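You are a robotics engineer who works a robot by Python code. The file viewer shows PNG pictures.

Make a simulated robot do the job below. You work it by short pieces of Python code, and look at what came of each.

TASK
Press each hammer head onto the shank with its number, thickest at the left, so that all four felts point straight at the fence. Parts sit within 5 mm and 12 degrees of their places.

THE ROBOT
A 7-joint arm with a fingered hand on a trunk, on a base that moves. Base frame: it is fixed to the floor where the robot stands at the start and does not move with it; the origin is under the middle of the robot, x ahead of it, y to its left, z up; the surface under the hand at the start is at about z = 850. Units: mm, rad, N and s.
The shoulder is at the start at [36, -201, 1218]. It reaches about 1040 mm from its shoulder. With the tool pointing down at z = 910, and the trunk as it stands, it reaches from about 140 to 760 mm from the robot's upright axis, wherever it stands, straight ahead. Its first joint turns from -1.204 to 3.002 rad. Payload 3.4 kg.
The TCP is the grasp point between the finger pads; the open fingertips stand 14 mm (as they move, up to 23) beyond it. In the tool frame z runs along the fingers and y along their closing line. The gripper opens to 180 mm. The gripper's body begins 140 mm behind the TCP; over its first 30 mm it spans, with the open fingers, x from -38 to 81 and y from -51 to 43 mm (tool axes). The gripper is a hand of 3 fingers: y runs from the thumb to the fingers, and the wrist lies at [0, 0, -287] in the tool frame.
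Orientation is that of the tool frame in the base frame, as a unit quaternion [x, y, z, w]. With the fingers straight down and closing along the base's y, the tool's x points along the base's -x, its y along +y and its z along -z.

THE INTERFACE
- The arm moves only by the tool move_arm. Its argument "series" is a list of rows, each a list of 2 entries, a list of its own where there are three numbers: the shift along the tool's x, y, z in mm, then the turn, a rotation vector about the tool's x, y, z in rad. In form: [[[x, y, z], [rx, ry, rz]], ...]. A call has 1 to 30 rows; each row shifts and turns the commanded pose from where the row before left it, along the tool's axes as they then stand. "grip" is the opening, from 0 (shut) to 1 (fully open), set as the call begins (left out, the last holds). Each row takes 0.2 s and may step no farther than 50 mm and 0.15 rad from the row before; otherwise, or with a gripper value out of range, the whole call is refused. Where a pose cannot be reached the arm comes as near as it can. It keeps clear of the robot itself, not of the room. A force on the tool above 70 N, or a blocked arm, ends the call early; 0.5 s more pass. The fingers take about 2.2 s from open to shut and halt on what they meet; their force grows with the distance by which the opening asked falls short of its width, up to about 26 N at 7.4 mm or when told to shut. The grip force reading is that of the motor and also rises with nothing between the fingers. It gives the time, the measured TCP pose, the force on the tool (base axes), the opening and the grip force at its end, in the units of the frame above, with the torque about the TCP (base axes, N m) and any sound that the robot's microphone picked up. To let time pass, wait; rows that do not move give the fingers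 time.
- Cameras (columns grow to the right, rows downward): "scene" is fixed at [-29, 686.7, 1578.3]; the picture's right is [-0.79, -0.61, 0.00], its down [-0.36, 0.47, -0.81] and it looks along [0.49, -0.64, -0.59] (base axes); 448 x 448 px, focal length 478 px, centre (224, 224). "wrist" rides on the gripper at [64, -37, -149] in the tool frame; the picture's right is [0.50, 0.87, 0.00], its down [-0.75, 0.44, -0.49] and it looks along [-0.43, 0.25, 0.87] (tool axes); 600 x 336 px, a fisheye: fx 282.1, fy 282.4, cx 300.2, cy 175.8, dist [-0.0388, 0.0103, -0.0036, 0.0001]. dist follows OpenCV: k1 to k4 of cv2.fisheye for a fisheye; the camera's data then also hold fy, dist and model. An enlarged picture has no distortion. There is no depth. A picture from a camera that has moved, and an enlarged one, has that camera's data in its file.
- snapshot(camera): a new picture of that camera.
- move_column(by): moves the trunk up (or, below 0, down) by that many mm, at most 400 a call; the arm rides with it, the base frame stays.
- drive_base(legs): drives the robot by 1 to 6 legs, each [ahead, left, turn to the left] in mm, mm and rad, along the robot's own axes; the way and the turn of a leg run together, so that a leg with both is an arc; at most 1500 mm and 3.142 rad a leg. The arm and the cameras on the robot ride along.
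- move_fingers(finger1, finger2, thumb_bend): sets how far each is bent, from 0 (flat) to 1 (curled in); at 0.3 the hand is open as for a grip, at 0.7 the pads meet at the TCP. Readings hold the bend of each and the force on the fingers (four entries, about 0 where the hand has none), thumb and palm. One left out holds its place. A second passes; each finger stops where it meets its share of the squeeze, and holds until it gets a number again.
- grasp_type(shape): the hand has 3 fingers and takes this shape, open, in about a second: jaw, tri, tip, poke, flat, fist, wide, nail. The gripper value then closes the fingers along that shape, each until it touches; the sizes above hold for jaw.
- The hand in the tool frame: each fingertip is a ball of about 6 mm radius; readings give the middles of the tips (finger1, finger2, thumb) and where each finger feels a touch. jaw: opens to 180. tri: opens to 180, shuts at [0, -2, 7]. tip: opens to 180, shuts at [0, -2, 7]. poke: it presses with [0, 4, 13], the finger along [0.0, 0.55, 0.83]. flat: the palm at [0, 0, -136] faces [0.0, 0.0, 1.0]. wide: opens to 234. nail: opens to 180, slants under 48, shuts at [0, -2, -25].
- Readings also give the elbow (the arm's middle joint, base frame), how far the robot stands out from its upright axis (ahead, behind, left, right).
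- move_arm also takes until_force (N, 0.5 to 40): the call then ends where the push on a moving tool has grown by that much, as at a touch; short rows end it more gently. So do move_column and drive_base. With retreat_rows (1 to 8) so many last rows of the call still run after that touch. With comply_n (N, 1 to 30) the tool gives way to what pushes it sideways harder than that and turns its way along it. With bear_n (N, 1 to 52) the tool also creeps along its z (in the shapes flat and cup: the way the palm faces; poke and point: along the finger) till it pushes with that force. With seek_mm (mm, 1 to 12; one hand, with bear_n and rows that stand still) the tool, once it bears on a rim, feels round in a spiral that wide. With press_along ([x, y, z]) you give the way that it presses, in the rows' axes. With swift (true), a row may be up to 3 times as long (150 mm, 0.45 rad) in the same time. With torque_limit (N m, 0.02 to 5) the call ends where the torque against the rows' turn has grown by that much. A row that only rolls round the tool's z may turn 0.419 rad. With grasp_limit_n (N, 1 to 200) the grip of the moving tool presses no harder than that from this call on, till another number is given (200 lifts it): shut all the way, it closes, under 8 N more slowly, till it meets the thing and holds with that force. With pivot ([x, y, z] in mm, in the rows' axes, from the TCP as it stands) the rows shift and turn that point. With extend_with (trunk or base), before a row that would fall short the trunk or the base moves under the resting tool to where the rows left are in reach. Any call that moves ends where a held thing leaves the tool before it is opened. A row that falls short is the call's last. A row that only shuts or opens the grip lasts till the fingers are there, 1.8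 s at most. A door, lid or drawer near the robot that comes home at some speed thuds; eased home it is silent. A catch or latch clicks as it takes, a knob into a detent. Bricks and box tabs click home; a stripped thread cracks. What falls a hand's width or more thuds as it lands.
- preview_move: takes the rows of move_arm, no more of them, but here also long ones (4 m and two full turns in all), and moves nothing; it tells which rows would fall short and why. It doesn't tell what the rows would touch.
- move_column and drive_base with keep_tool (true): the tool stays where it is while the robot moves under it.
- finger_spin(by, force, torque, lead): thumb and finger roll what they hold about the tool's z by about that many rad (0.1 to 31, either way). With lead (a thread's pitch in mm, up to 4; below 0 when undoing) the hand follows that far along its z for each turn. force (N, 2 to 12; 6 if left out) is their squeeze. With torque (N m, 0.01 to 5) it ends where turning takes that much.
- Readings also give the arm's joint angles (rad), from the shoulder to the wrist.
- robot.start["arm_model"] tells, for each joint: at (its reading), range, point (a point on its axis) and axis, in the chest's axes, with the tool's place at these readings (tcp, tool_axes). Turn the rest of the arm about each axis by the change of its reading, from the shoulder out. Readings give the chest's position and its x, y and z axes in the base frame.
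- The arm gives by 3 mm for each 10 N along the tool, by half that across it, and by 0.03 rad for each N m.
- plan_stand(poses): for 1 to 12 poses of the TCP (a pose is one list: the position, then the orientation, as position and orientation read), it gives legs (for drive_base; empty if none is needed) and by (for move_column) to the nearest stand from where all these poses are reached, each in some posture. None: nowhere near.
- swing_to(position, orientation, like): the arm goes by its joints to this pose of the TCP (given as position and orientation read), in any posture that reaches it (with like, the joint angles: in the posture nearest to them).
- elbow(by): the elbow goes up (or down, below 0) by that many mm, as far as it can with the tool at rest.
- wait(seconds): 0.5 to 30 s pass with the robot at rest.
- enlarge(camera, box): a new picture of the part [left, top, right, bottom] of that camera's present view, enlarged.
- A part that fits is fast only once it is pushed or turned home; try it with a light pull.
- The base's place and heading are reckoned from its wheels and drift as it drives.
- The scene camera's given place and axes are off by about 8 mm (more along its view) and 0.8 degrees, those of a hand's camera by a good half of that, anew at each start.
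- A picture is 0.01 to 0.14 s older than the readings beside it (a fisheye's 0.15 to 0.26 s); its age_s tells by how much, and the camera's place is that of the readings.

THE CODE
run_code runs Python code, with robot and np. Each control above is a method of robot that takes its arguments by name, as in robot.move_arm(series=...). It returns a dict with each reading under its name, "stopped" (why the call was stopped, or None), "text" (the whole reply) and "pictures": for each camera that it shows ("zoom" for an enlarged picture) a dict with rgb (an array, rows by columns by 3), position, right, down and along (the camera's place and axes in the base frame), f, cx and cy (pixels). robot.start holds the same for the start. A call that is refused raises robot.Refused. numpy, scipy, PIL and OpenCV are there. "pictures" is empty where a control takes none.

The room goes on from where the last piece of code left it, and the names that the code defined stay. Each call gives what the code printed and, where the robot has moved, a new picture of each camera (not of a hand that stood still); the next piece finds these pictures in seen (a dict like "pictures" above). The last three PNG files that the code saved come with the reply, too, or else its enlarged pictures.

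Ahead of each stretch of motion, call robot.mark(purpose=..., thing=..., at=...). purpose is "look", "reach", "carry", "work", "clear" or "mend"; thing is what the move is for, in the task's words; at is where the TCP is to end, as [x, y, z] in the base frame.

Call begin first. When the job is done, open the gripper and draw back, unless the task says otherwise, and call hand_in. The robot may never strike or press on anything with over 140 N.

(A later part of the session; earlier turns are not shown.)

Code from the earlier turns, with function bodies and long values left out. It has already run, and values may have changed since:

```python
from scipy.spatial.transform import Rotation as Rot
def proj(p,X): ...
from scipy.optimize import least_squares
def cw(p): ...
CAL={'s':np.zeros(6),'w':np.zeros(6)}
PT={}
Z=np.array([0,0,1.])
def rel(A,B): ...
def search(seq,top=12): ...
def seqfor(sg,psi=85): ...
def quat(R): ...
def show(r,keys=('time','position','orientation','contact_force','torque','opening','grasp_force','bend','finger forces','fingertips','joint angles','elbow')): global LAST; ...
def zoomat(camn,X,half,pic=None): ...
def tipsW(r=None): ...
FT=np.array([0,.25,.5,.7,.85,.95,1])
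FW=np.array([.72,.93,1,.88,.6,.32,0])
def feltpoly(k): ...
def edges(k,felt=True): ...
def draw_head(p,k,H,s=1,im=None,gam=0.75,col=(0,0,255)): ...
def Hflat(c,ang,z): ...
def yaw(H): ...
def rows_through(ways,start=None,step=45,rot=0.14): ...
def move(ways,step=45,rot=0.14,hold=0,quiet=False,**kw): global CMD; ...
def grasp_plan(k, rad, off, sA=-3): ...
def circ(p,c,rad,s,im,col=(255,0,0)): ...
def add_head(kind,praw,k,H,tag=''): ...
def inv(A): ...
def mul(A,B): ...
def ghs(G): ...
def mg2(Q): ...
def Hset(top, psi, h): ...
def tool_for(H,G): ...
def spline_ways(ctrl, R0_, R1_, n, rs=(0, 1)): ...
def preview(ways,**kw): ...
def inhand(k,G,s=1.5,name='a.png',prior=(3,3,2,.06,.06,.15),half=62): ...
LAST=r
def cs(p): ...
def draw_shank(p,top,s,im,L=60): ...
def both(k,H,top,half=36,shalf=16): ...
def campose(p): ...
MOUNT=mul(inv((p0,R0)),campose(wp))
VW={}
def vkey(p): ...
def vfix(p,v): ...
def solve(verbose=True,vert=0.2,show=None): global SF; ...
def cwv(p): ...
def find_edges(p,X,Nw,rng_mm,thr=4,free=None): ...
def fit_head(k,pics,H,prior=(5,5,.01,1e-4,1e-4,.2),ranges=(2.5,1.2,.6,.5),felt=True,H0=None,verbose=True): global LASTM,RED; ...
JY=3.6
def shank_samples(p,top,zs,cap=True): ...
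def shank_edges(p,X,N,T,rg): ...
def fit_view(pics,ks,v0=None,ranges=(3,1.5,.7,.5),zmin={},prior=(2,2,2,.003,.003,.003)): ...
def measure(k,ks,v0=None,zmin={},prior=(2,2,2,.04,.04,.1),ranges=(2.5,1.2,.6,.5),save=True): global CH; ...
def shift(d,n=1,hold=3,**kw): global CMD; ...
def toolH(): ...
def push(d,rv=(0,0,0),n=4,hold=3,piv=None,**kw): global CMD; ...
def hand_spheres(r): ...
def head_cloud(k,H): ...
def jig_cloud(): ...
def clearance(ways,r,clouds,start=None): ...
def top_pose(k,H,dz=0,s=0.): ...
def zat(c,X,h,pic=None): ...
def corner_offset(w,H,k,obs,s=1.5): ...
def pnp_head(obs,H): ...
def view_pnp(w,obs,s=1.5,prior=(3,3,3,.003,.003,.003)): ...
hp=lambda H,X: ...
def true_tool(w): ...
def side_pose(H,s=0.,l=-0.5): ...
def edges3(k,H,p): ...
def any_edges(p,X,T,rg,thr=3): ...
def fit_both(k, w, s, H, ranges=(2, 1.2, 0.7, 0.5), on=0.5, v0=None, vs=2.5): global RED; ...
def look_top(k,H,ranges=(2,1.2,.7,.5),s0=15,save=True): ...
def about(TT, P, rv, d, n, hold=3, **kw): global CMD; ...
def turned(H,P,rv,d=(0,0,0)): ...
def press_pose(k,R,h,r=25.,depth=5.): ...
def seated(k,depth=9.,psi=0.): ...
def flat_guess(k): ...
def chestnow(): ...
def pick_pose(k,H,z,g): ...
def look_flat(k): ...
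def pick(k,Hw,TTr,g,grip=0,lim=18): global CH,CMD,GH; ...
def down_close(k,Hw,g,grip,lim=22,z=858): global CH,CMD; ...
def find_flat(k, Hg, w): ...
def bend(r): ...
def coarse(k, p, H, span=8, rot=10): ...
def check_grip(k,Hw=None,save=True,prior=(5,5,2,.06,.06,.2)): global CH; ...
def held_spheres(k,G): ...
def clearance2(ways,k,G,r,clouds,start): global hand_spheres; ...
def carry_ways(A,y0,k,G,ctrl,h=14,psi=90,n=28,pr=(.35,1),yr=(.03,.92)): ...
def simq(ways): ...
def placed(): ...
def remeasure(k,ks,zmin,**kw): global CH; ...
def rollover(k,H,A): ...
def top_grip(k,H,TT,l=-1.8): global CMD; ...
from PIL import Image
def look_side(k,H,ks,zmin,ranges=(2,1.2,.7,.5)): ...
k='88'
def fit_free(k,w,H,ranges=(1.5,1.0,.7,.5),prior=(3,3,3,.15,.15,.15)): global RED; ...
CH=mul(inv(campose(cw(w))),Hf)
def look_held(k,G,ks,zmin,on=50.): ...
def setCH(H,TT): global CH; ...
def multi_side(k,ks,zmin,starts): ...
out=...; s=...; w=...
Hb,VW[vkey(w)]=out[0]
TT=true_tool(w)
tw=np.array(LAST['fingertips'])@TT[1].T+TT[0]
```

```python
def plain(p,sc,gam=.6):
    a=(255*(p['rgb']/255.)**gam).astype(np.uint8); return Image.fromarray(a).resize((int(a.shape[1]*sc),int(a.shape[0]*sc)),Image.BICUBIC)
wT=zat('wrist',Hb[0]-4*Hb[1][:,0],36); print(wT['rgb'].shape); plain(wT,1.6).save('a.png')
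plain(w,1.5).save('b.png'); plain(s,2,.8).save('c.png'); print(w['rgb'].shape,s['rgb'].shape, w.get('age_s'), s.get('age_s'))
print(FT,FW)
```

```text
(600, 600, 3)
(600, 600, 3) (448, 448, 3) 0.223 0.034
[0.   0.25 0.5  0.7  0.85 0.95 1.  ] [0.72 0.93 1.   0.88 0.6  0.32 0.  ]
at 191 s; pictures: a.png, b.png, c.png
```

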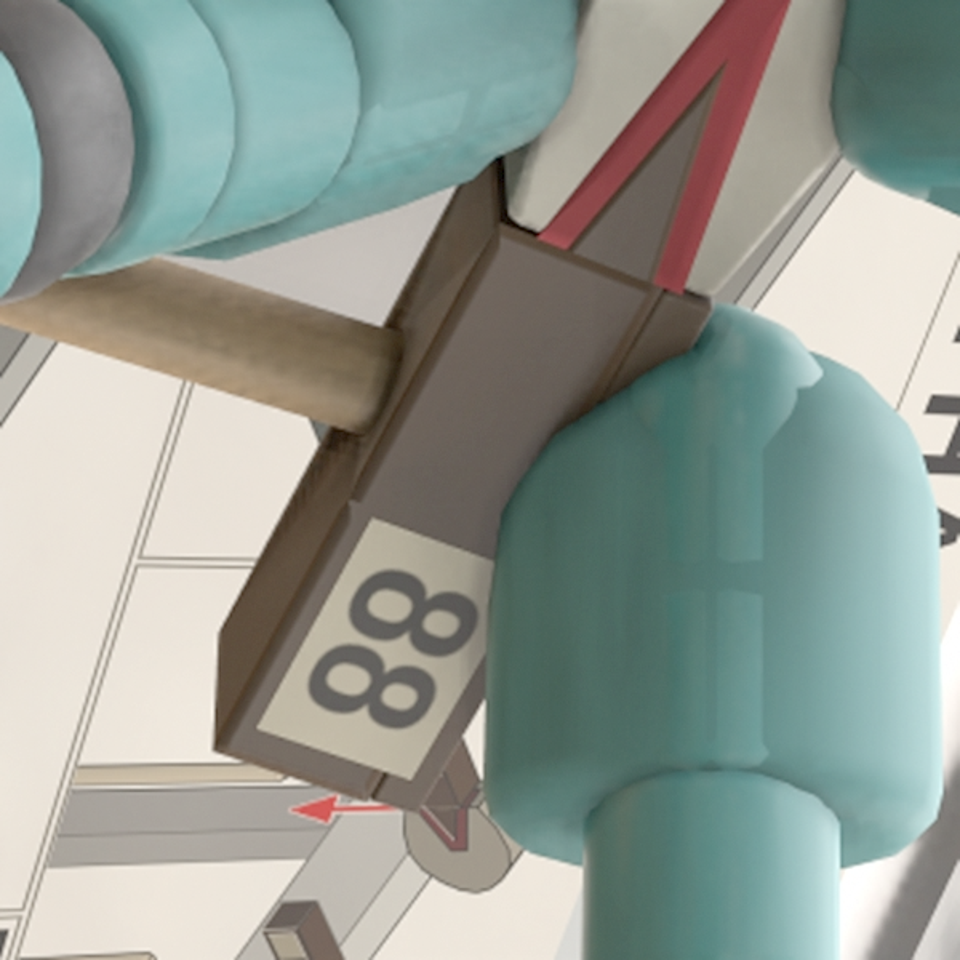

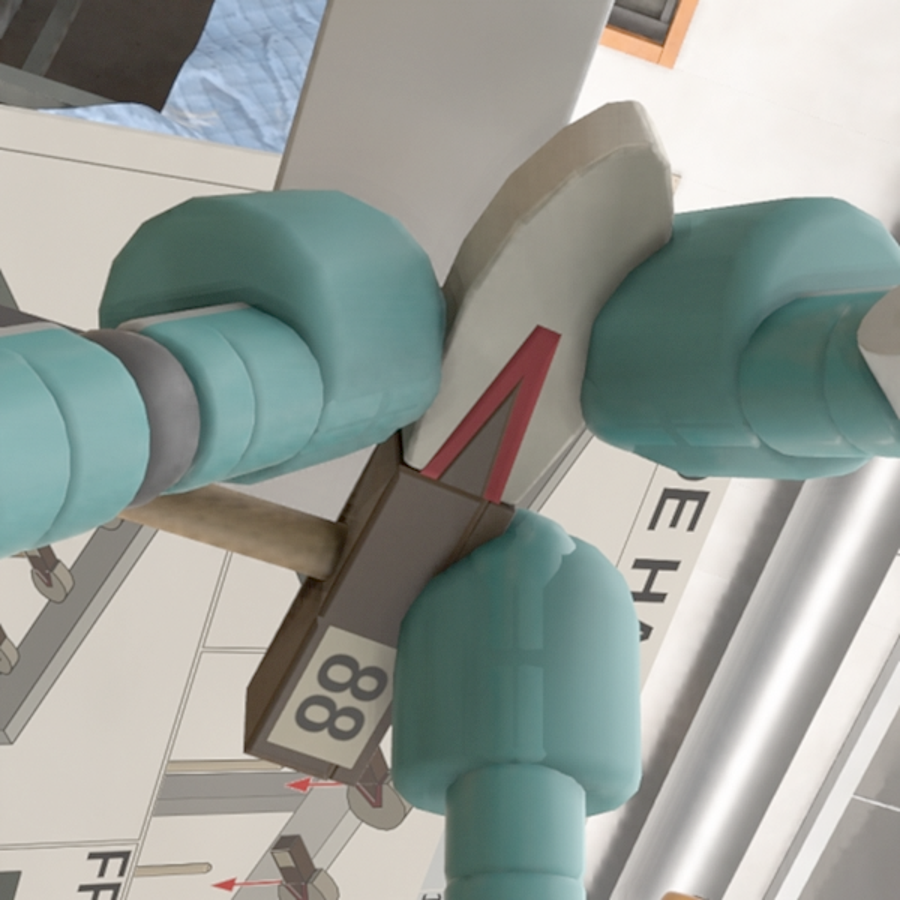

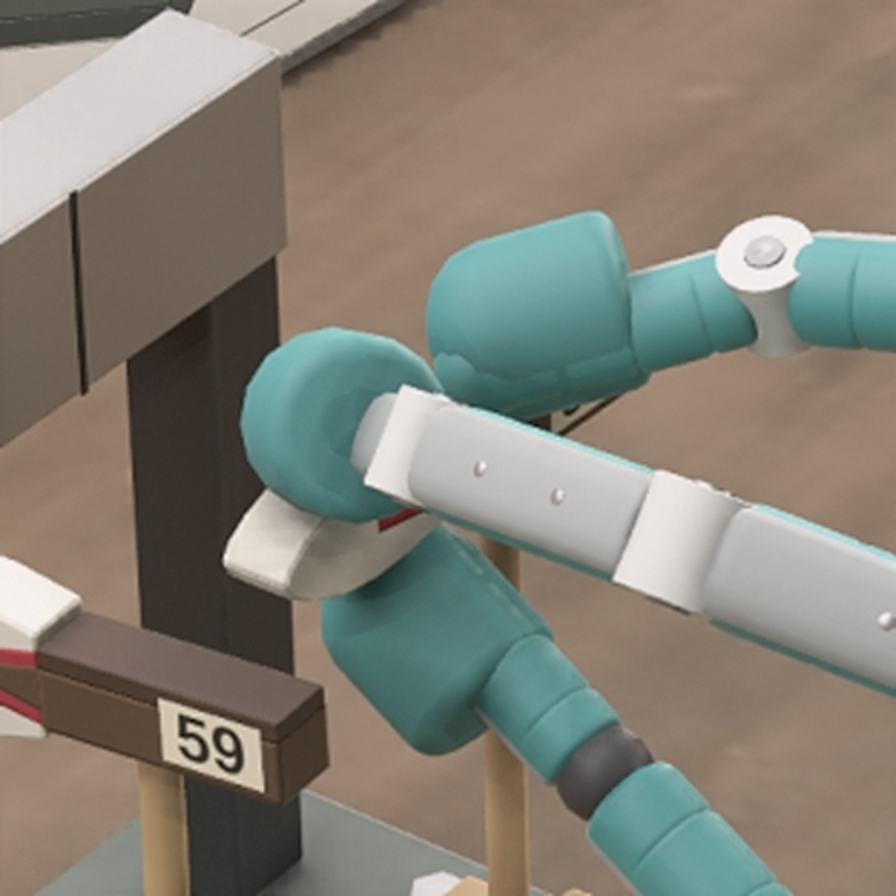

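```python
obs=[(wT,1.6,(-22,6,5),(215,748)),(wT,1.6,(-22,6,-5),(219,634)),(wT,1.6,(-22,-6,5),(418,810)),(wT,1.6,(-19.5,4.6,5),(257,727)),(wT,1.6,(-19.5,-4.6,5),(412,779)),(wT,1.6,(-4.4,4.6,5),(373,517)),(wT,1.6,(14,6,5),(499,222)),(wT,1.6,(14,-6,5),(712,297)),
(w,1.5,(32,1.18,5),(540,325)),(w,1.5,(32,-1.18,5),(560,333)),(w,1.5,(50,0,5),(655,143)),(w,1.5,(50,0,-5),(637,101))]
obs_s=[((50,0,5),(291,580)),((50,0,-5),(223,562)),((32,0,5),(379,527))]
H0=seated(k,3,90); top=PT['sh'+k]; v0=np.array([-1.19,1.61,0])
def HX(x): return H0[0]+x[:3],Rot.from_rotvec(x[3:6]).as_matrix()@H0[1]
def res(x,ws=1):
    h=HX(x); r=[]
    for p,sc,X,uv in obs: r+=list((proj(vfix(cw(p),np.r_[x[6:],0,0,0]),h[0]+h[1]@np.array(X))*sc-uv)/3)
    for X,uv in obs_s: r+=list((proj(cs(s),h[0]+h[1]@np.array(X))*2-uv)/5*ws)
    d=h[1].T@(top-Z*2.5-h[0]); return np.r_[r,d[[0,2]]/.5,(x[6:]-v0)/[.7,.7,1.2]]
for ws in (0,1):
    so=least_squares(res,np.r_[0,0,0,0,.25,0,v0],args=(ws,)); h=HX(so.x)
    print('mouth-top',h[0]+6*h[1][:,1]-top,'axis',h[1][:,1].round(3),'yaw',round(yaw(h)-JY,1),'view',so.x[6:]); print(so.fun.round(1))
Hb=h; VW[vkey(w)]=np.r_[so.x[6:],0,0,0]; TT=true_tool(w)
tw=np.array(LAST['fingertips'])@TT[1].T+TT[0]; print('tool',TT[0],'tips in head',[Hb[1].T@(t-Hb[0]) for t in tw]); print('touch in head',[Hb[1].T@(TT[0]+TT[1]@np.array(t)-Hb[0]) for t in LAST['touch']])
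draw_head(cwv(w),k,Hb,1.5,gam=.6).save('a.png'); draw_shank(cs(s),PT['sh'+k],2,draw_head(cs(s),k,Hb,2,gam=.6)).save('b.png')
```

```text
mouth-top [-0.31  0.22 -5.03] axis [-0.17  0.13 -0.98] yaw 90.6 view [-1.42  1.82  0.2 ]
[-0.4  0.6 -0.8  0.   0.2  1.4 -0.2 -1.   0.7 -1.6 -0.4 -1.3  0.   0.5  1.7  2.7 -0.4 -1.7  1.  -1.1 -0.9  0.7 -1.  -0.5 -0.  -0.   0.  -0.  -0.  -0.   0.2
  0.2 -0.3  0.3  0.2]
mouth-top [-0.69  0.82 -7.68] axis [-0.17  0.13 -0.98] yaw 90.8 view [-1.46  2.25 -2.42]
[-0.5  0.7 -0.8 -0.1  0.3  1.4 -0.3 -0.9  0.8 -1.6 -0.5 -1.2 -0.2  0.5  1.7  2.8 -0.5 -1.8  0.9 -1.2 -0.9  0.5 -1.  -0.8  0.1 -0.9  1.  -0.2 -0.2 -0.2 -0.2
  0.4 -0.4  0.9 -2. ]
tool [541.91  28.7  994.04] tips in head [array([33.98, -8.3 ,  5.34]), array([ 9.51, -8.93,  5.9 ]), array([21.22, 13.97,  1.17])]
touch in head [array([33.13, -4.37,  2.46]), array([ 8.14, -5.62,  3.51]), array([21.89,  9.81,  1.26])]
at 191 s; pictures: a.png, b.png
```

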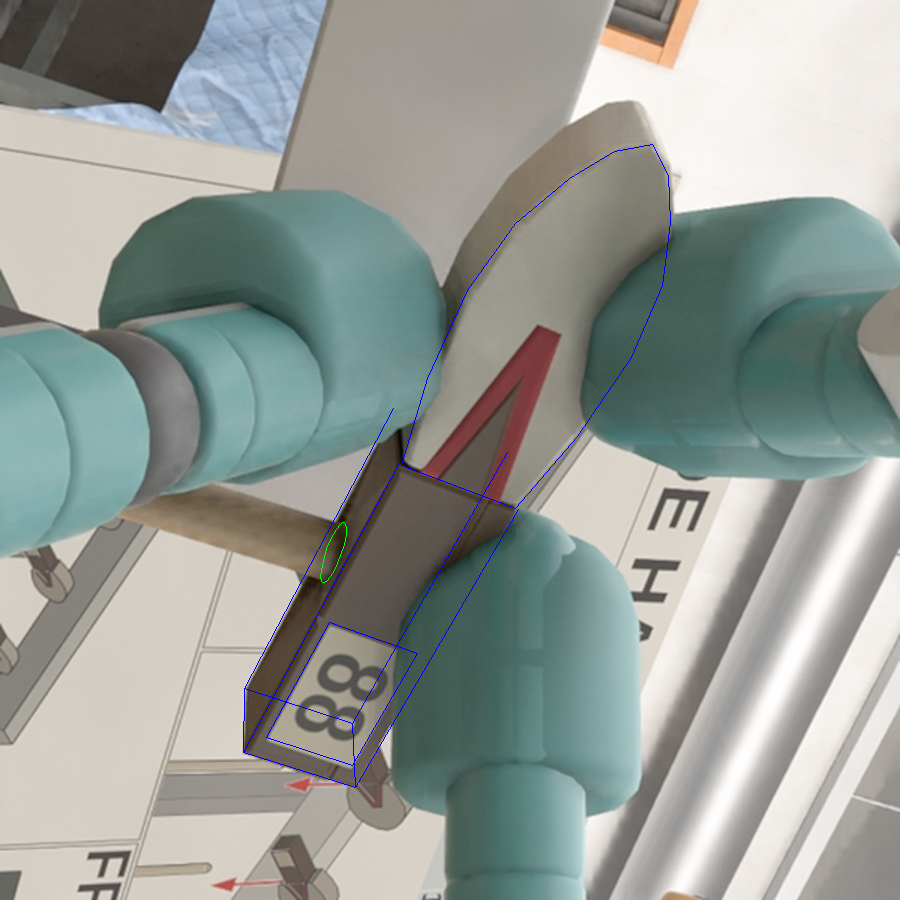

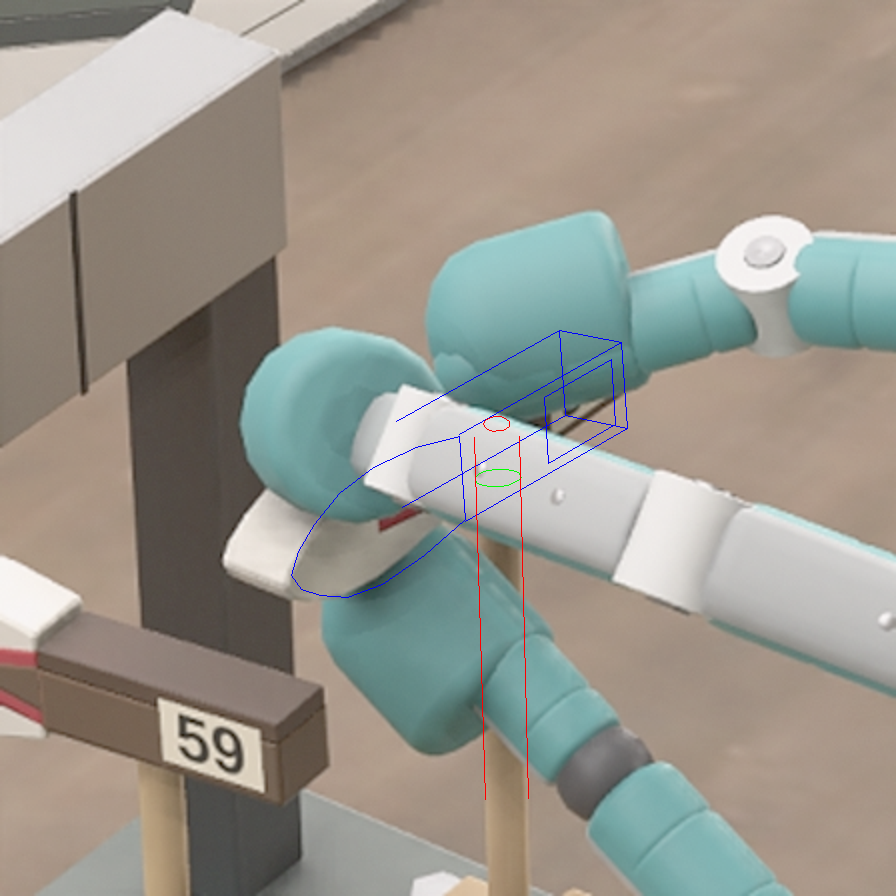

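```python
robot.mark(purpose='clear',thing='hammer head 88',at=[542,26,997])
r=robot.move_arm(series=[[[0,0,0],[0,0,0]]]*4,grip=0.30); show(r,('time','position','contact_force','grasp_force','finger forces','fingertips','joint angles'))
out,w,s=multi_side(k,[k,'59','30'],{'30':25,'59':25,k:14},[(4,90,.17,.0),(4,89,.25,.03),(3.5,88,.1,-.03),(4,90,.17,.08)])
Hb,VW[vkey(w)]=out[0]; TT=true_tool(w)
draw_head(cwv(w),k,Hb,1.5,gam=.6).save('a.png'); draw_shank(cs(s),PT['sh'+k],2,draw_head(cs(s),k,Hb,2,gam=.6)).save('b.png')
```

```text
stopped: None | time: 192.9 ; position: [542.2, 26.5, 997.1] ; contact_force: [0.0, 0.6, 0.2] ; grasp_force: 0.0 ; finger forces: [0.0, 0.0, 0.0, 0.0, 0.1, 0.0] ; fingertips: [[29.5, 16.9, 7.0], [-29.5, 16.8, 7.1], [-0.3, -33.2, 6.6]] ; joint angles: [1.279, 1.237, -1.97, 2.091, -0.824, -1.045, 2.379]
  extra {'mean force': [-0.13, -0.28, 0.53], "joints allow a turn about the tool's z of": [0.698, -5.585]}
view [-1.13  1.38 -0.  ] [-0.    0.01  0.  ] [('88', 21, 0), ('59', 19, 0)] rms 0.053 sd [0.41 0.46 2.  ]
(4, 90, 0.17, 0.0) n [(0, 77), (0, 84), (1, 73), (1, 61)] mouth-top [-0.08 -0.2  -3.93] axis [ 0.05  0.01 -1.  ] yaw 88.4 view [-0.6   1.16 -1.05] sd [0.3  0.34 0.31 0.12 0.53 0.15 0.57 0.43 0.32]
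(4, 89, 0.25, 0.03) n [(0, 79), (0, 84), (1, 71), (1, 61)] mouth-top [-0.07 -0.21 -3.94] axis [ 0.05  0.01 -1.  ] yaw 88.4 view [-0.58  1.14 -1.05] sd [0.3  0.34 0.31 0.12 0.53 0.15 0.57 0.43 0.32]
(3.5, 88, 0.1, -0.03) n [(0, 79), (0, 84), (1, 72), (1, 61)] mouth-top [-0.08 -0.19 -3.92] axis [ 0.05  0.01 -1.  ] yaw 88.4 view [-0.62  1.17 -1.04] sd [0.3  0.34 0.31 0.11 0.53 0.15 0.57 0.43 0.32]
(4, 90, 0.17, 0.08) n [(0, 80), (0, 84), (1, 72), (1, 61)] mouth-top [-0.08 -0.2  -3.93] axis [ 0.05  0.01 -1.  ] yaw 88.4 view [-0.54  1.12 -1.04] sd [0.3  0.34 0.31 0.12 0.53 0.15 0.57 0.43 0.32]
at 193 s; pictures: scene, wrist, a.png, b.png
```

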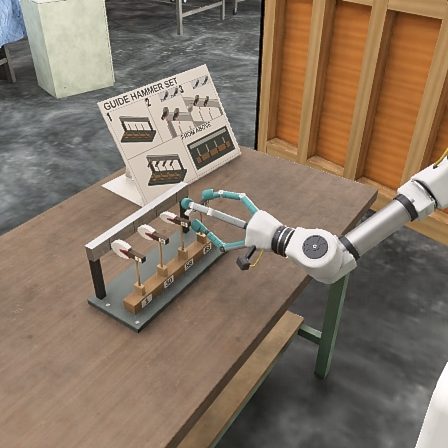

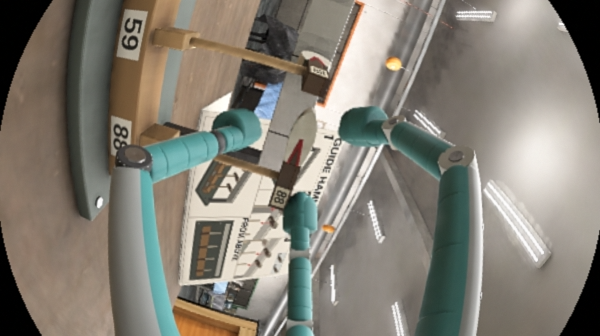

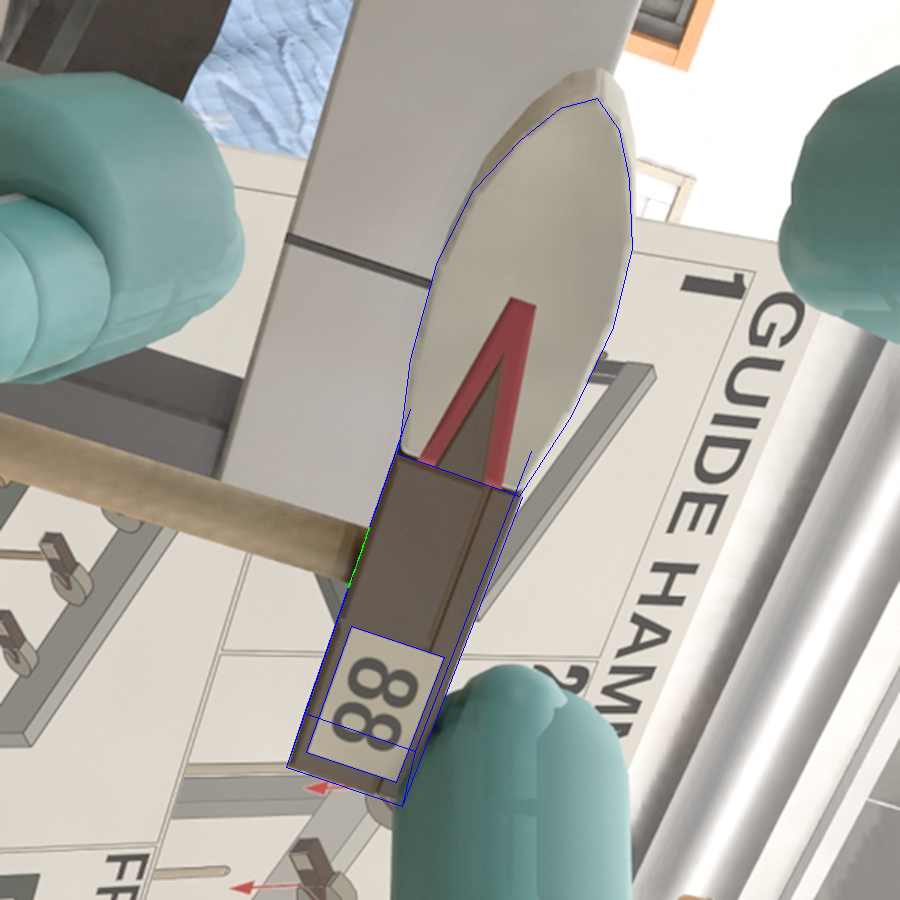

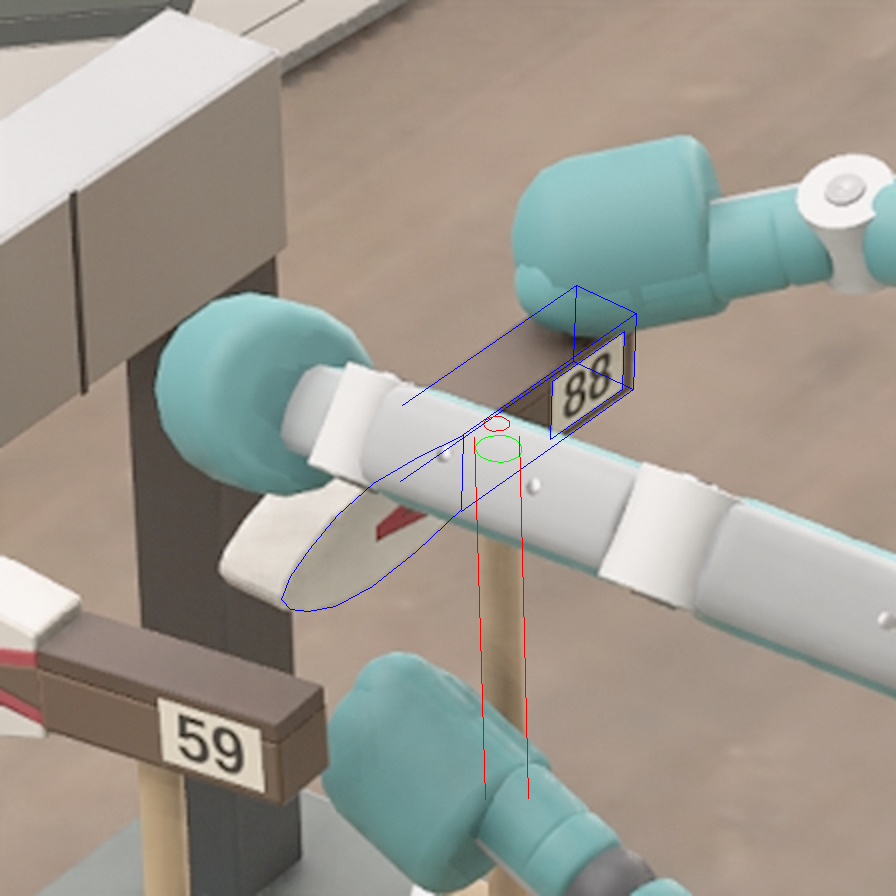

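```python
tw=np.array(LAST['fingertips'])@TT[1].T+TT[0]; print('tool',TT[0],'tips in head',[Hb[1].T@(t-Hb[0]) for t in tw])
A=(TT[0]+np.array([-0.5,0,5.0]),TT[1]); ways=[A]+rollover(k,Hb,A)
clearance(ways,34,{'this':head_cloud(k,Hb),'heads':placed(),'jig':jig_cloud()},TT); simq(ways)
rows=rows_through(ways,start=TT); print(len(rows)); print(robot.preview_move(series=rows)['text'])
```

```text
tool [542.72  27.54 996.09] tips in head [array([ 44.96, -24.12,   1.  ]), array([-12.96, -12.92,   1.03]), array([25.08, 30.44,  6.09])]
this [0, 3, 7, 11, 16, 20, 23, 27, 30, 31, 31, 30, 27, 23, 19, 17]
heads [22, 25, 26, 28, 31, 34, 37, 41, 44, 46, 44, 42, 38, 34, 30, 28]
jig [13, 14, 19, 25, 29, 33, 36, 37, 38, 39, 39, 39, 39, 38, 37, 34]
table [79, 83, 86, 99, 107, 115, 123, 132, 139, 146, 151, 156, 160, 162, 164, 160]
[[   1.23    1.25   -1.91    2.09   -0.83   -1.02    2.37   69.38 -260.44 1150.02    0.  ]
 [   1.25    1.36   -1.79    2.28   -0.4    -0.9     2.01   36.27 -274.17 1170.16    0.  ]
 [   1.51    1.35   -1.69    2.38    0.49   -0.99    1.44   49.84 -272.86 1199.97    0.  ]
 [   1.71    1.18   -1.58    2.18    1.18   -1.25    1.08  110.11 -248.76 1232.5     0.  ]
 [   1.82    0.94   -1.6     1.8     1.57   -1.51    0.84  182.37 -198.03 1265.94    0.  ]
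 [   1.89    0.77   -1.72    1.5     1.76   -1.62    0.68  225.57 -149.62 1290.85    0.  ]]
16
every row is in reach
fingertips at the last pose, as now bent (base frame): [[572.0, 38.0, 1022.0], [574.0, -20.0, 1022.0], [523.0, 8.0, 1022.0]]
at 193 s; pictures: scene, wrist
```

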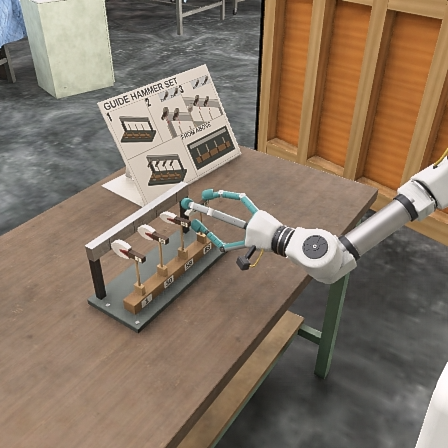

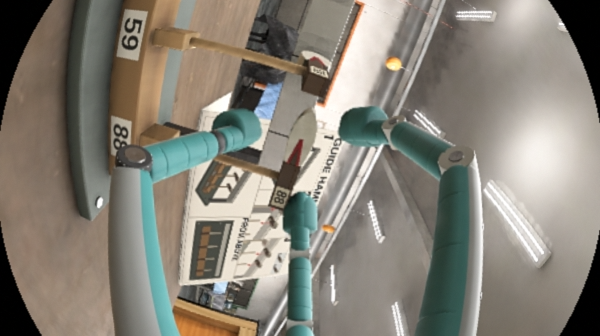

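```python
A=(TT[0]+np.array([0,0,7.0]),TT[1]); ways=[A]+rollover(k,Hb,A)
clearance(ways,34,{'this':head_cloud(k,Hb),'heads':placed(),'jig':jig_cloud()},TT)
robot.mark(purpose='reach',thing='hammer head 88',at=[float(x) for x in top_pose(k,Hb)[0]])
CMD=TT; r=move(ways,hold=3)
Ht,TT=look_top(k,Hb,ranges=(3,2,1.2,.7,.5))
```

```text
this [0, 5, 8, 13, 17, 21, 25, 28, 31, 32, 32, 31, 27, 23, 19, 17]
heads [22, 27, 27, 29, 31, 34, 37, 40, 44, 47, 45, 42, 38, 34, 30, 28]
jig [13, 14, 19, 25, 30, 33, 36, 37, 38, 39, 39, 39, 39, 38, 37, 34]
table [80, 85, 88, 101, 109, 116, 125, 133, 140, 147, 152, 156, 160, 162, 164, 160]
stopped: None | time: 196.8 ; position: [557.2, 7.9, 1028.8] ; orientation: [0.695, 0.719, -0.001, 0.001] ; contact_force: [-0.2, 0.5, -0.2] ; torque: [-0.01, -0.03, 0.06] ; opening: 54.8 ; grasp_force: 0.0 ; bend: [0.58, 0.58, 0.58] ; finger forces: [0.2, 0.0, 0.1, 0.1, 0.0, 0.0] ; fingertips: [[29.5, 16.9, 7.0], [-29.5, 16.8, 7.1], [-0.3, -33.2, 6.6]] ; joint angles: [1.97, 0.757, -1.824, 1.513, 1.812, -1.58, 0.686] ; elbow: [220.5, -146.9, 1312.7]
  extra {'mean force': [0.22, 0.05, 0.11], "joints allow a turn about the tool's z of": [2.443, -3.665]}
n [(0, 80), (1, 120), (1, 84)] mouth-top [-0.2  -0.13 -3.79] axis [ 0.06  0.01 -1.  ] yaw 88.4 view [ 0.75  0.34 -0.22] sd [0.32 0.37 0.33 0.22 0.47 0.19 0.47 0.65 1.84]
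tool [ 557.07    7.95 1027.15] [557.2, 7.9, 1028.8]
tips in head [array([ 28.5 , -24.72, -22.36]), array([-30.5 , -25.17, -22.31]), array([ -1.32, -28.35,  27.6 ])]
at 197 s; pictures: scene, wrist, a.png, b.png
```

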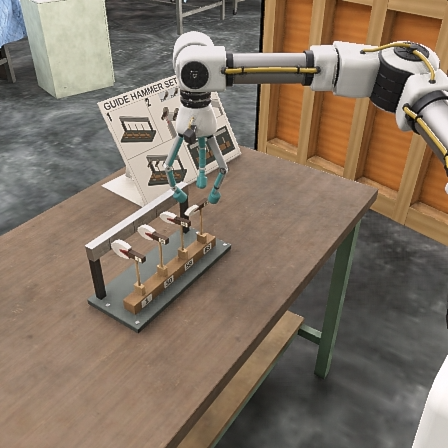

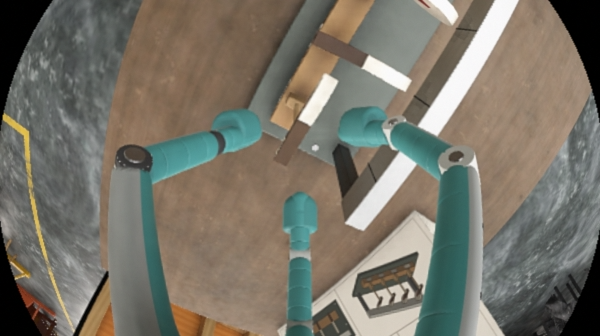

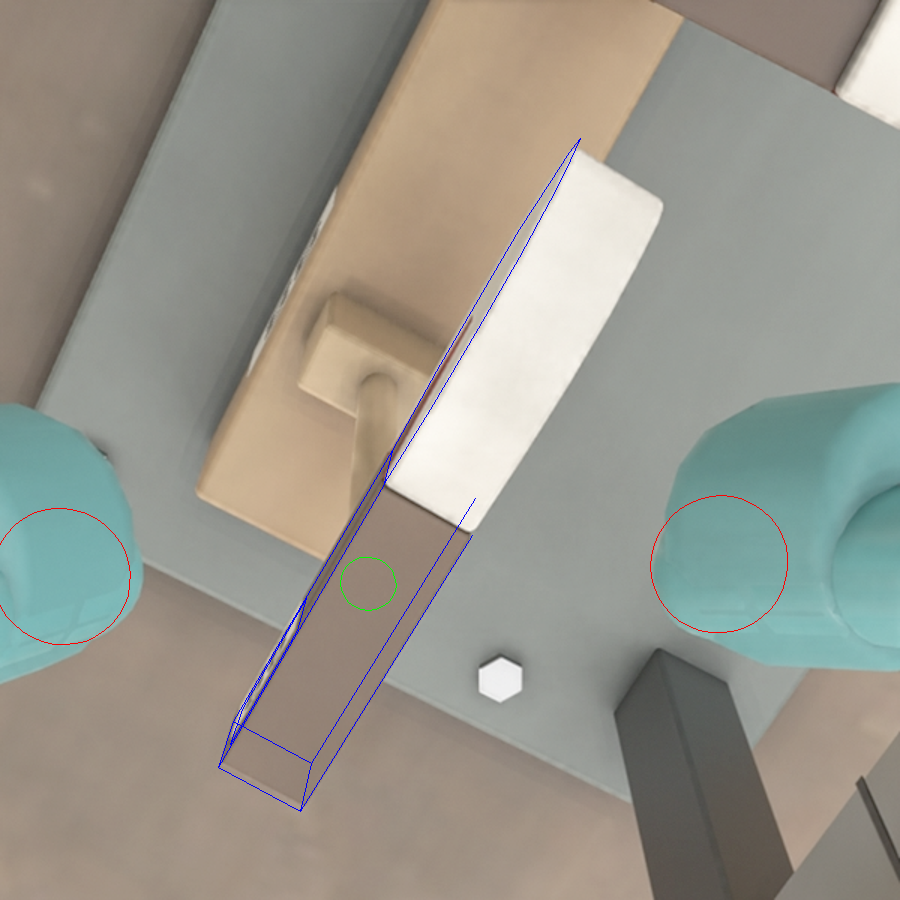

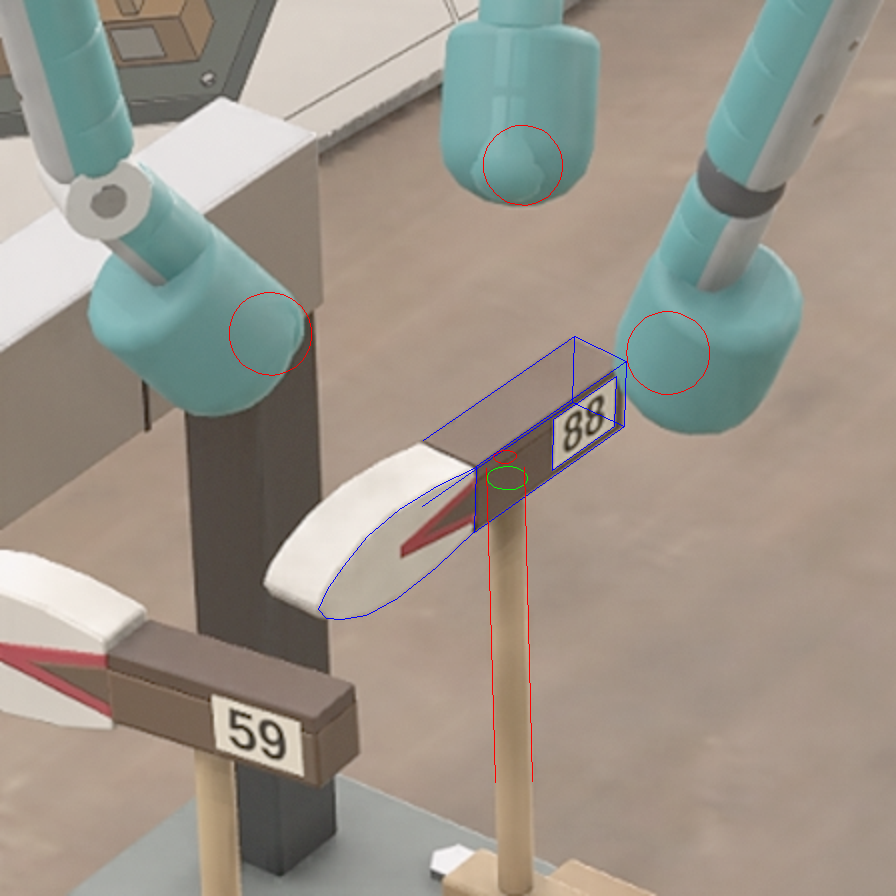

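```python
Ht,TT=top_grip(k,seated(k,3.9,yaw(Ht)-JY),TT)
```

```text
[ 558.1     9.28 1002.6 ] [558.9, 9.5, 1005.3]
stopped: None | time: 199.9 ; position: [558.8, 9.7, 1004.8] ; contact_force: [1.1, -0.7, -0.9] ; torque: [-0.01, -0.02, 0.0] ; grasp_force: 6.8 ; finger forces: [0.0, 0.0, 0.1, 0.1, 7.1, 0.0] ; fingertips: [[4.0, 4.0, 6.8], [-5.1, 3.5, 7.9], [-0.4, -15.0, 6.8]]
  extra {'mean force': [-0.06, 0.09, 0.21], 'touch': [None, None, [0.6, -11.1, 6.8]], "joints allow a turn about the tool's z of": [2.269, -3.665]}
n [(0, 70), (1, 67), (1, 39)] mouth-top [-0.03 -0.13 -3.98] axis [ 0.03  0.01 -1.  ] yaw 87.8 view [-0.5   0.35  0.4 ] sd [0.35 0.38 0.41 0.57 0.69 0.29 0.43 0.67 1.38]
tool [ 558.6     9.51 1004.69] [558.8, 9.7, 1004.8]
tips in head [array([ 4.5 , -3.9 , -9.44]), array([-4.61, -2.84, -9.01]), array([-0.1 , -4.41,  9.5 ])]
at 200 s; pictures: scene, wrist, a.png, b.png
```

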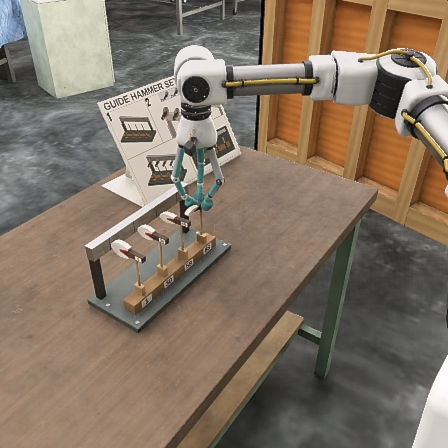

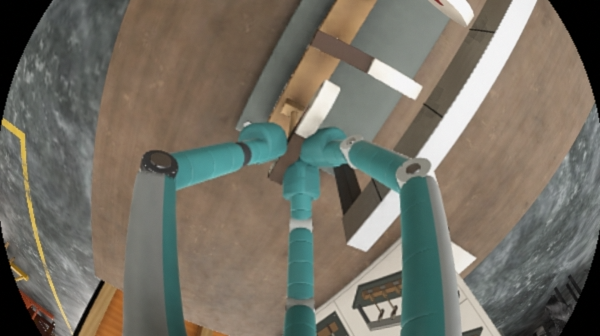

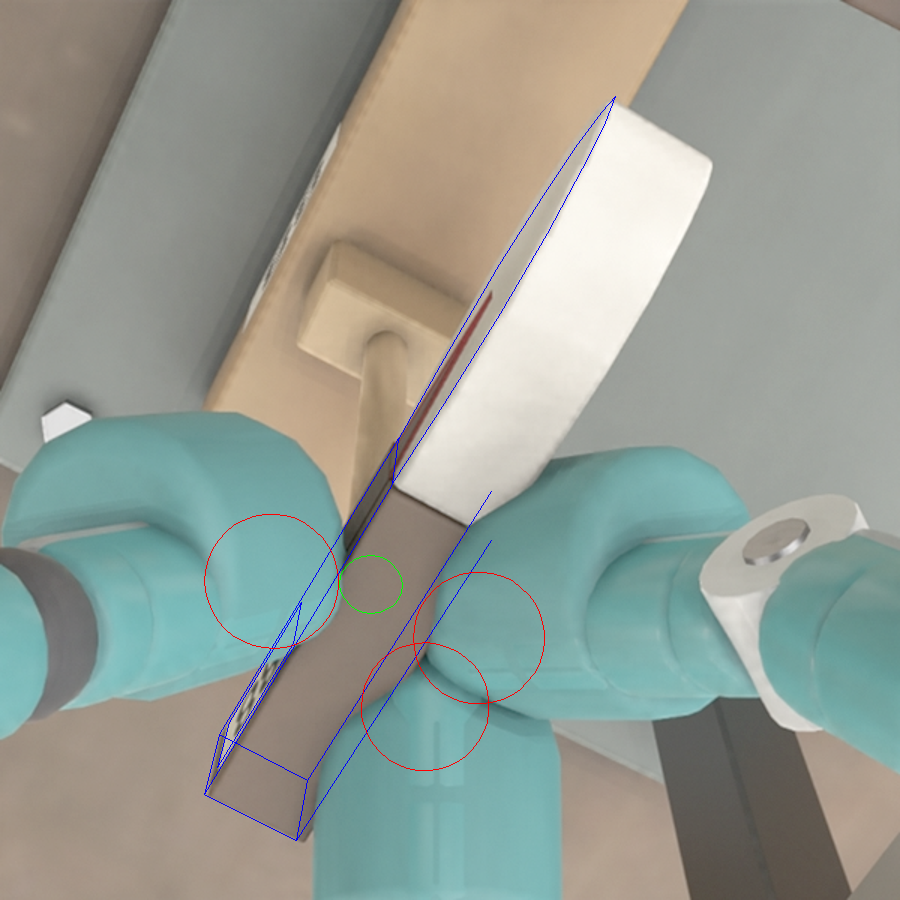

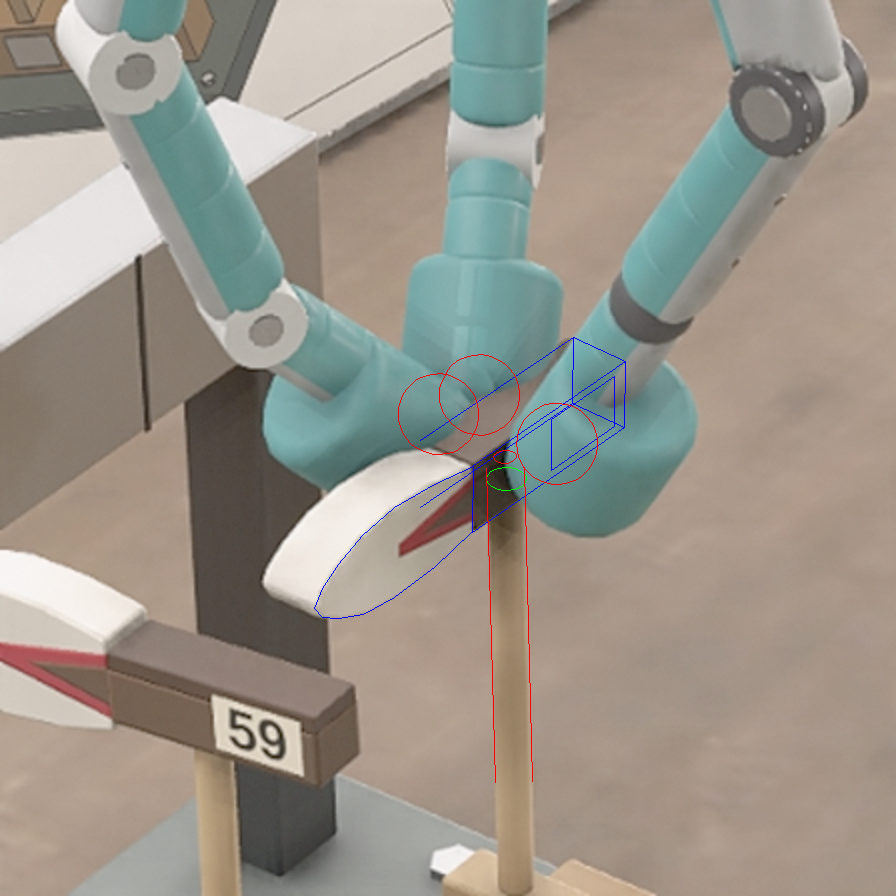

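```python
P=PT['sh'+k]-Z*2
robot.mark(purpose='work',thing='hammer head 88',at=[553.8,4,993])
rv=np.array([0,0,-np.radians(yaw(Ht)-JY+3.0)])
r=about(TT,P,rv,[0.5,-0.4,-3.2],12,grip=0,grasp_limit_n=12,until_force=10)
Ht,TT=look_top(k,turned(Ht,P,rv*.96),ranges=(3,2,1.2,.7,.5))
```

```text
stopped: None | time: 203.1 ; position: [553.1, 3.8, 1003.0] ; contact_force: [0.7, -1.9, 3.8] ; torque: [-0.01, 0.02, 0.01] ; grasp_force: 12.2 ; finger forces: [0.0, 0.0, 0.0, 0.0, 11.4, 0.1] ; fingertips: [[4.0, 4.0, 6.8], [-3.7, 4.6, 5.7], [-0.2, -14.3, 6.5]] ; joint angles: [1.986, 0.763, -1.923, 1.541, 1.824, -1.491, 2.278]
  extra {'mean force': [0.78, -2.13, 3.7], 'touch': [None, None, [-0.4, -10.0, 5.7]], "joints allow a turn about the tool's z of": [0.698, -5.236]}
n [(0, 57), (1, 45), (1, 42)] mouth-top [-0.07  0.03 -4.25] axis [-0.07 -0.03 -1.  ] yaw 0.2 view [ 0.67  1.05 -0.35] sd [0.32 0.36 0.33 0.73 0.27 0.21 0.71 0.47 1.34]
tool [ 553.66    4.27 1001.48] [553.1, 3.8, 1003.0]
tips in head [array([ 3.18, -1.3 , -9.32]), array([-4.6 , -1.82, -9.5 ]), array([-0.01, -1.68,  9.18])]
at 203 s; pictures: scene, wrist, a.png, b.png
```

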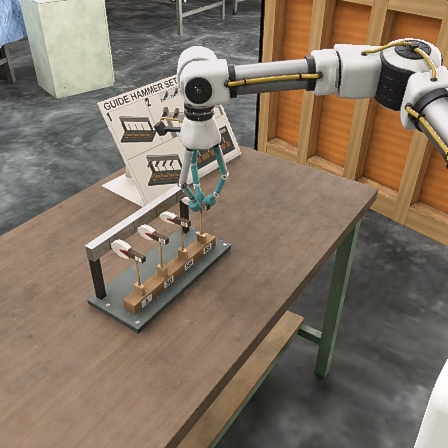

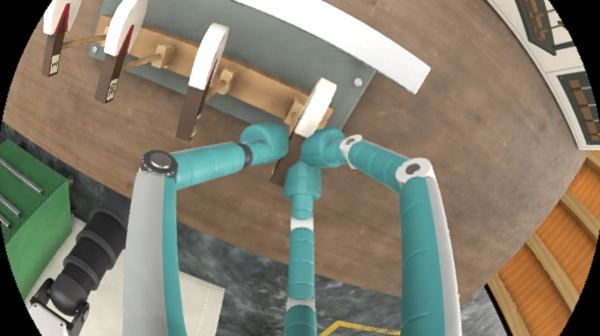

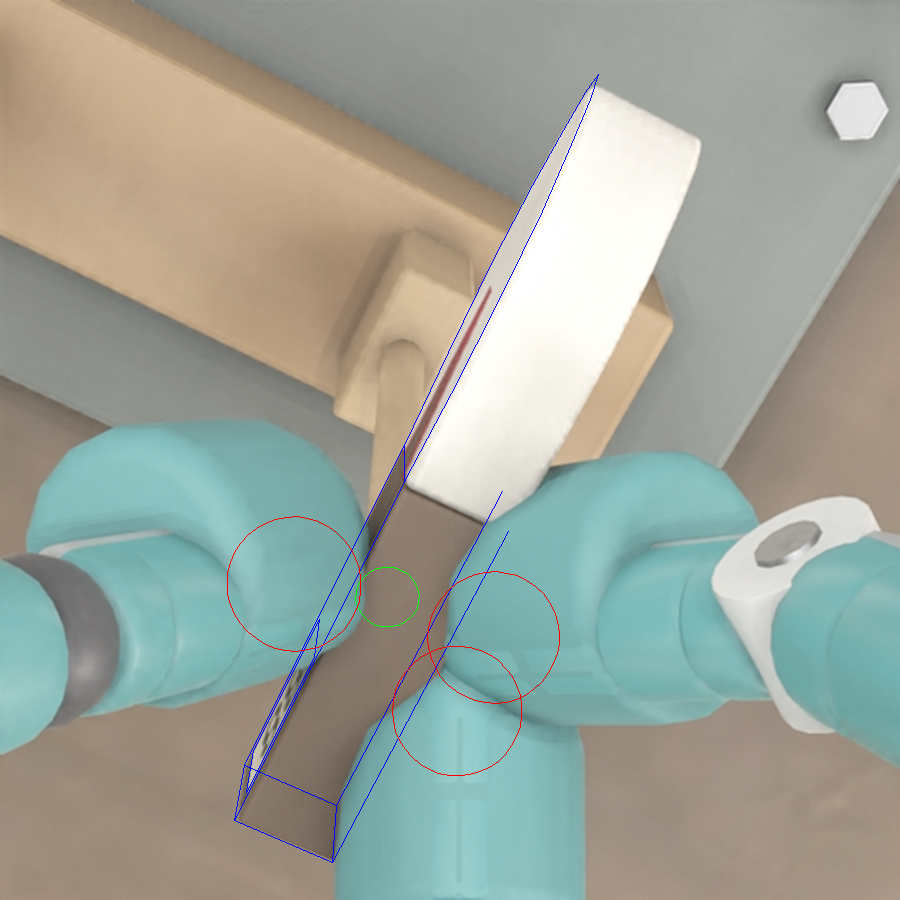

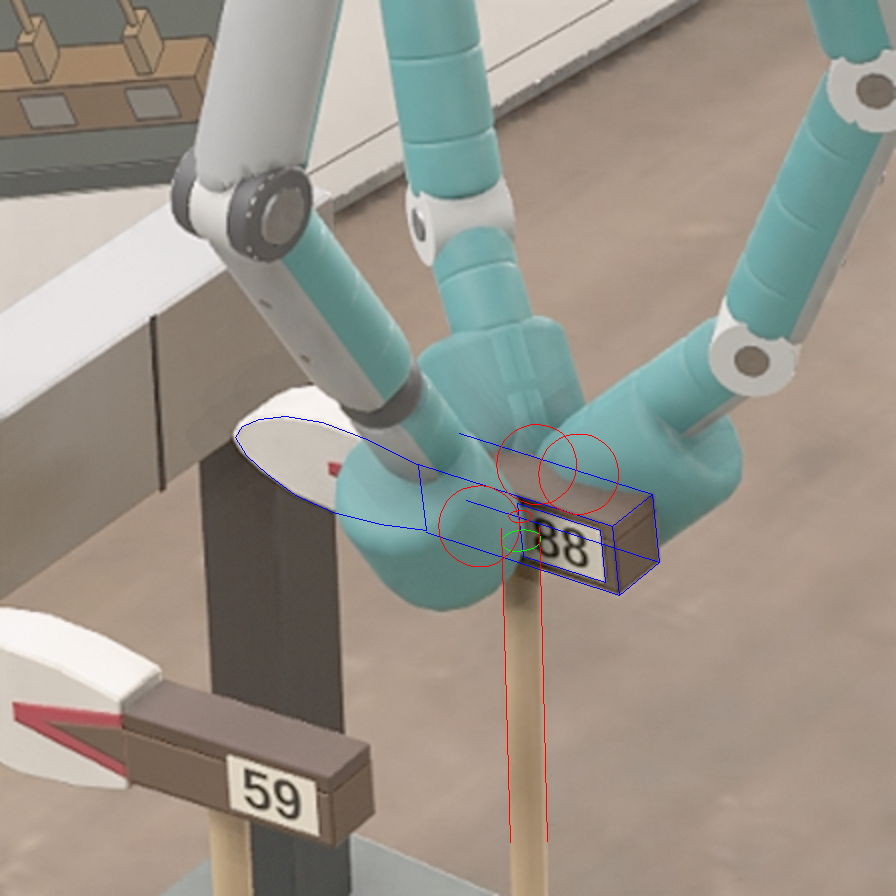

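```python
r=about(TT,P,[0,-0.06,0],[-0.5,-0.4,-13.5],9,grip=0,grasp_limit_n=20,until_force=20)
Ht,TT=look_top(k,seated(k,8.5,0),ranges=(3,2,1.2,.7,.5))
```

```text
stopped: None | time: 205.7 ; position: [552.4, 3.2, 994.8] ; contact_force: [0.2, -1.5, 14.5] ; torque: [0.07, -0.01, -0.01] ; grasp_force: 20.0 ; finger forces: [0.0, 0.0, 0.0, 0.0, 21.1, 0.0] ; fingertips: [[2.8, 4.5, 6.3], [-3.1, 4.1, 5.9], [-1.0, -12.3, 5.1]] ; joint angles: [1.983, 0.81, -1.929, 1.628, 1.756, -1.426, 2.321]
  extra {'mean force': [0.02, -1.56, 14.44], 'touch': [None, None, [-0.3, -10.1, 5.8]], "joints allow a turn about the tool's z of": [0.698, -5.236], 'heard': 'snap'}
n [(0, 82), (0, 68), (1, 53), (1, 48)] mouth-top [-0.15  0.35 -9.24] axis [-0.04  0.04 -1.  ] yaw -1.0 view [-0.06  0.99 -0.17] sd [0.31 0.35 0.31 0.19 0.19 0.05 0.5  0.38 0.91]
tool [553.04   4.65 994.53] [552.4, 3.2, 994.8]
tips in head [array([ 2.32, -0.54, -9.16]), array([-3.58, -0.28, -8.59]), array([-1.07, -0.42,  7.77])]
at 206 s; pictures: scene, wrist, a.png, b.png
```

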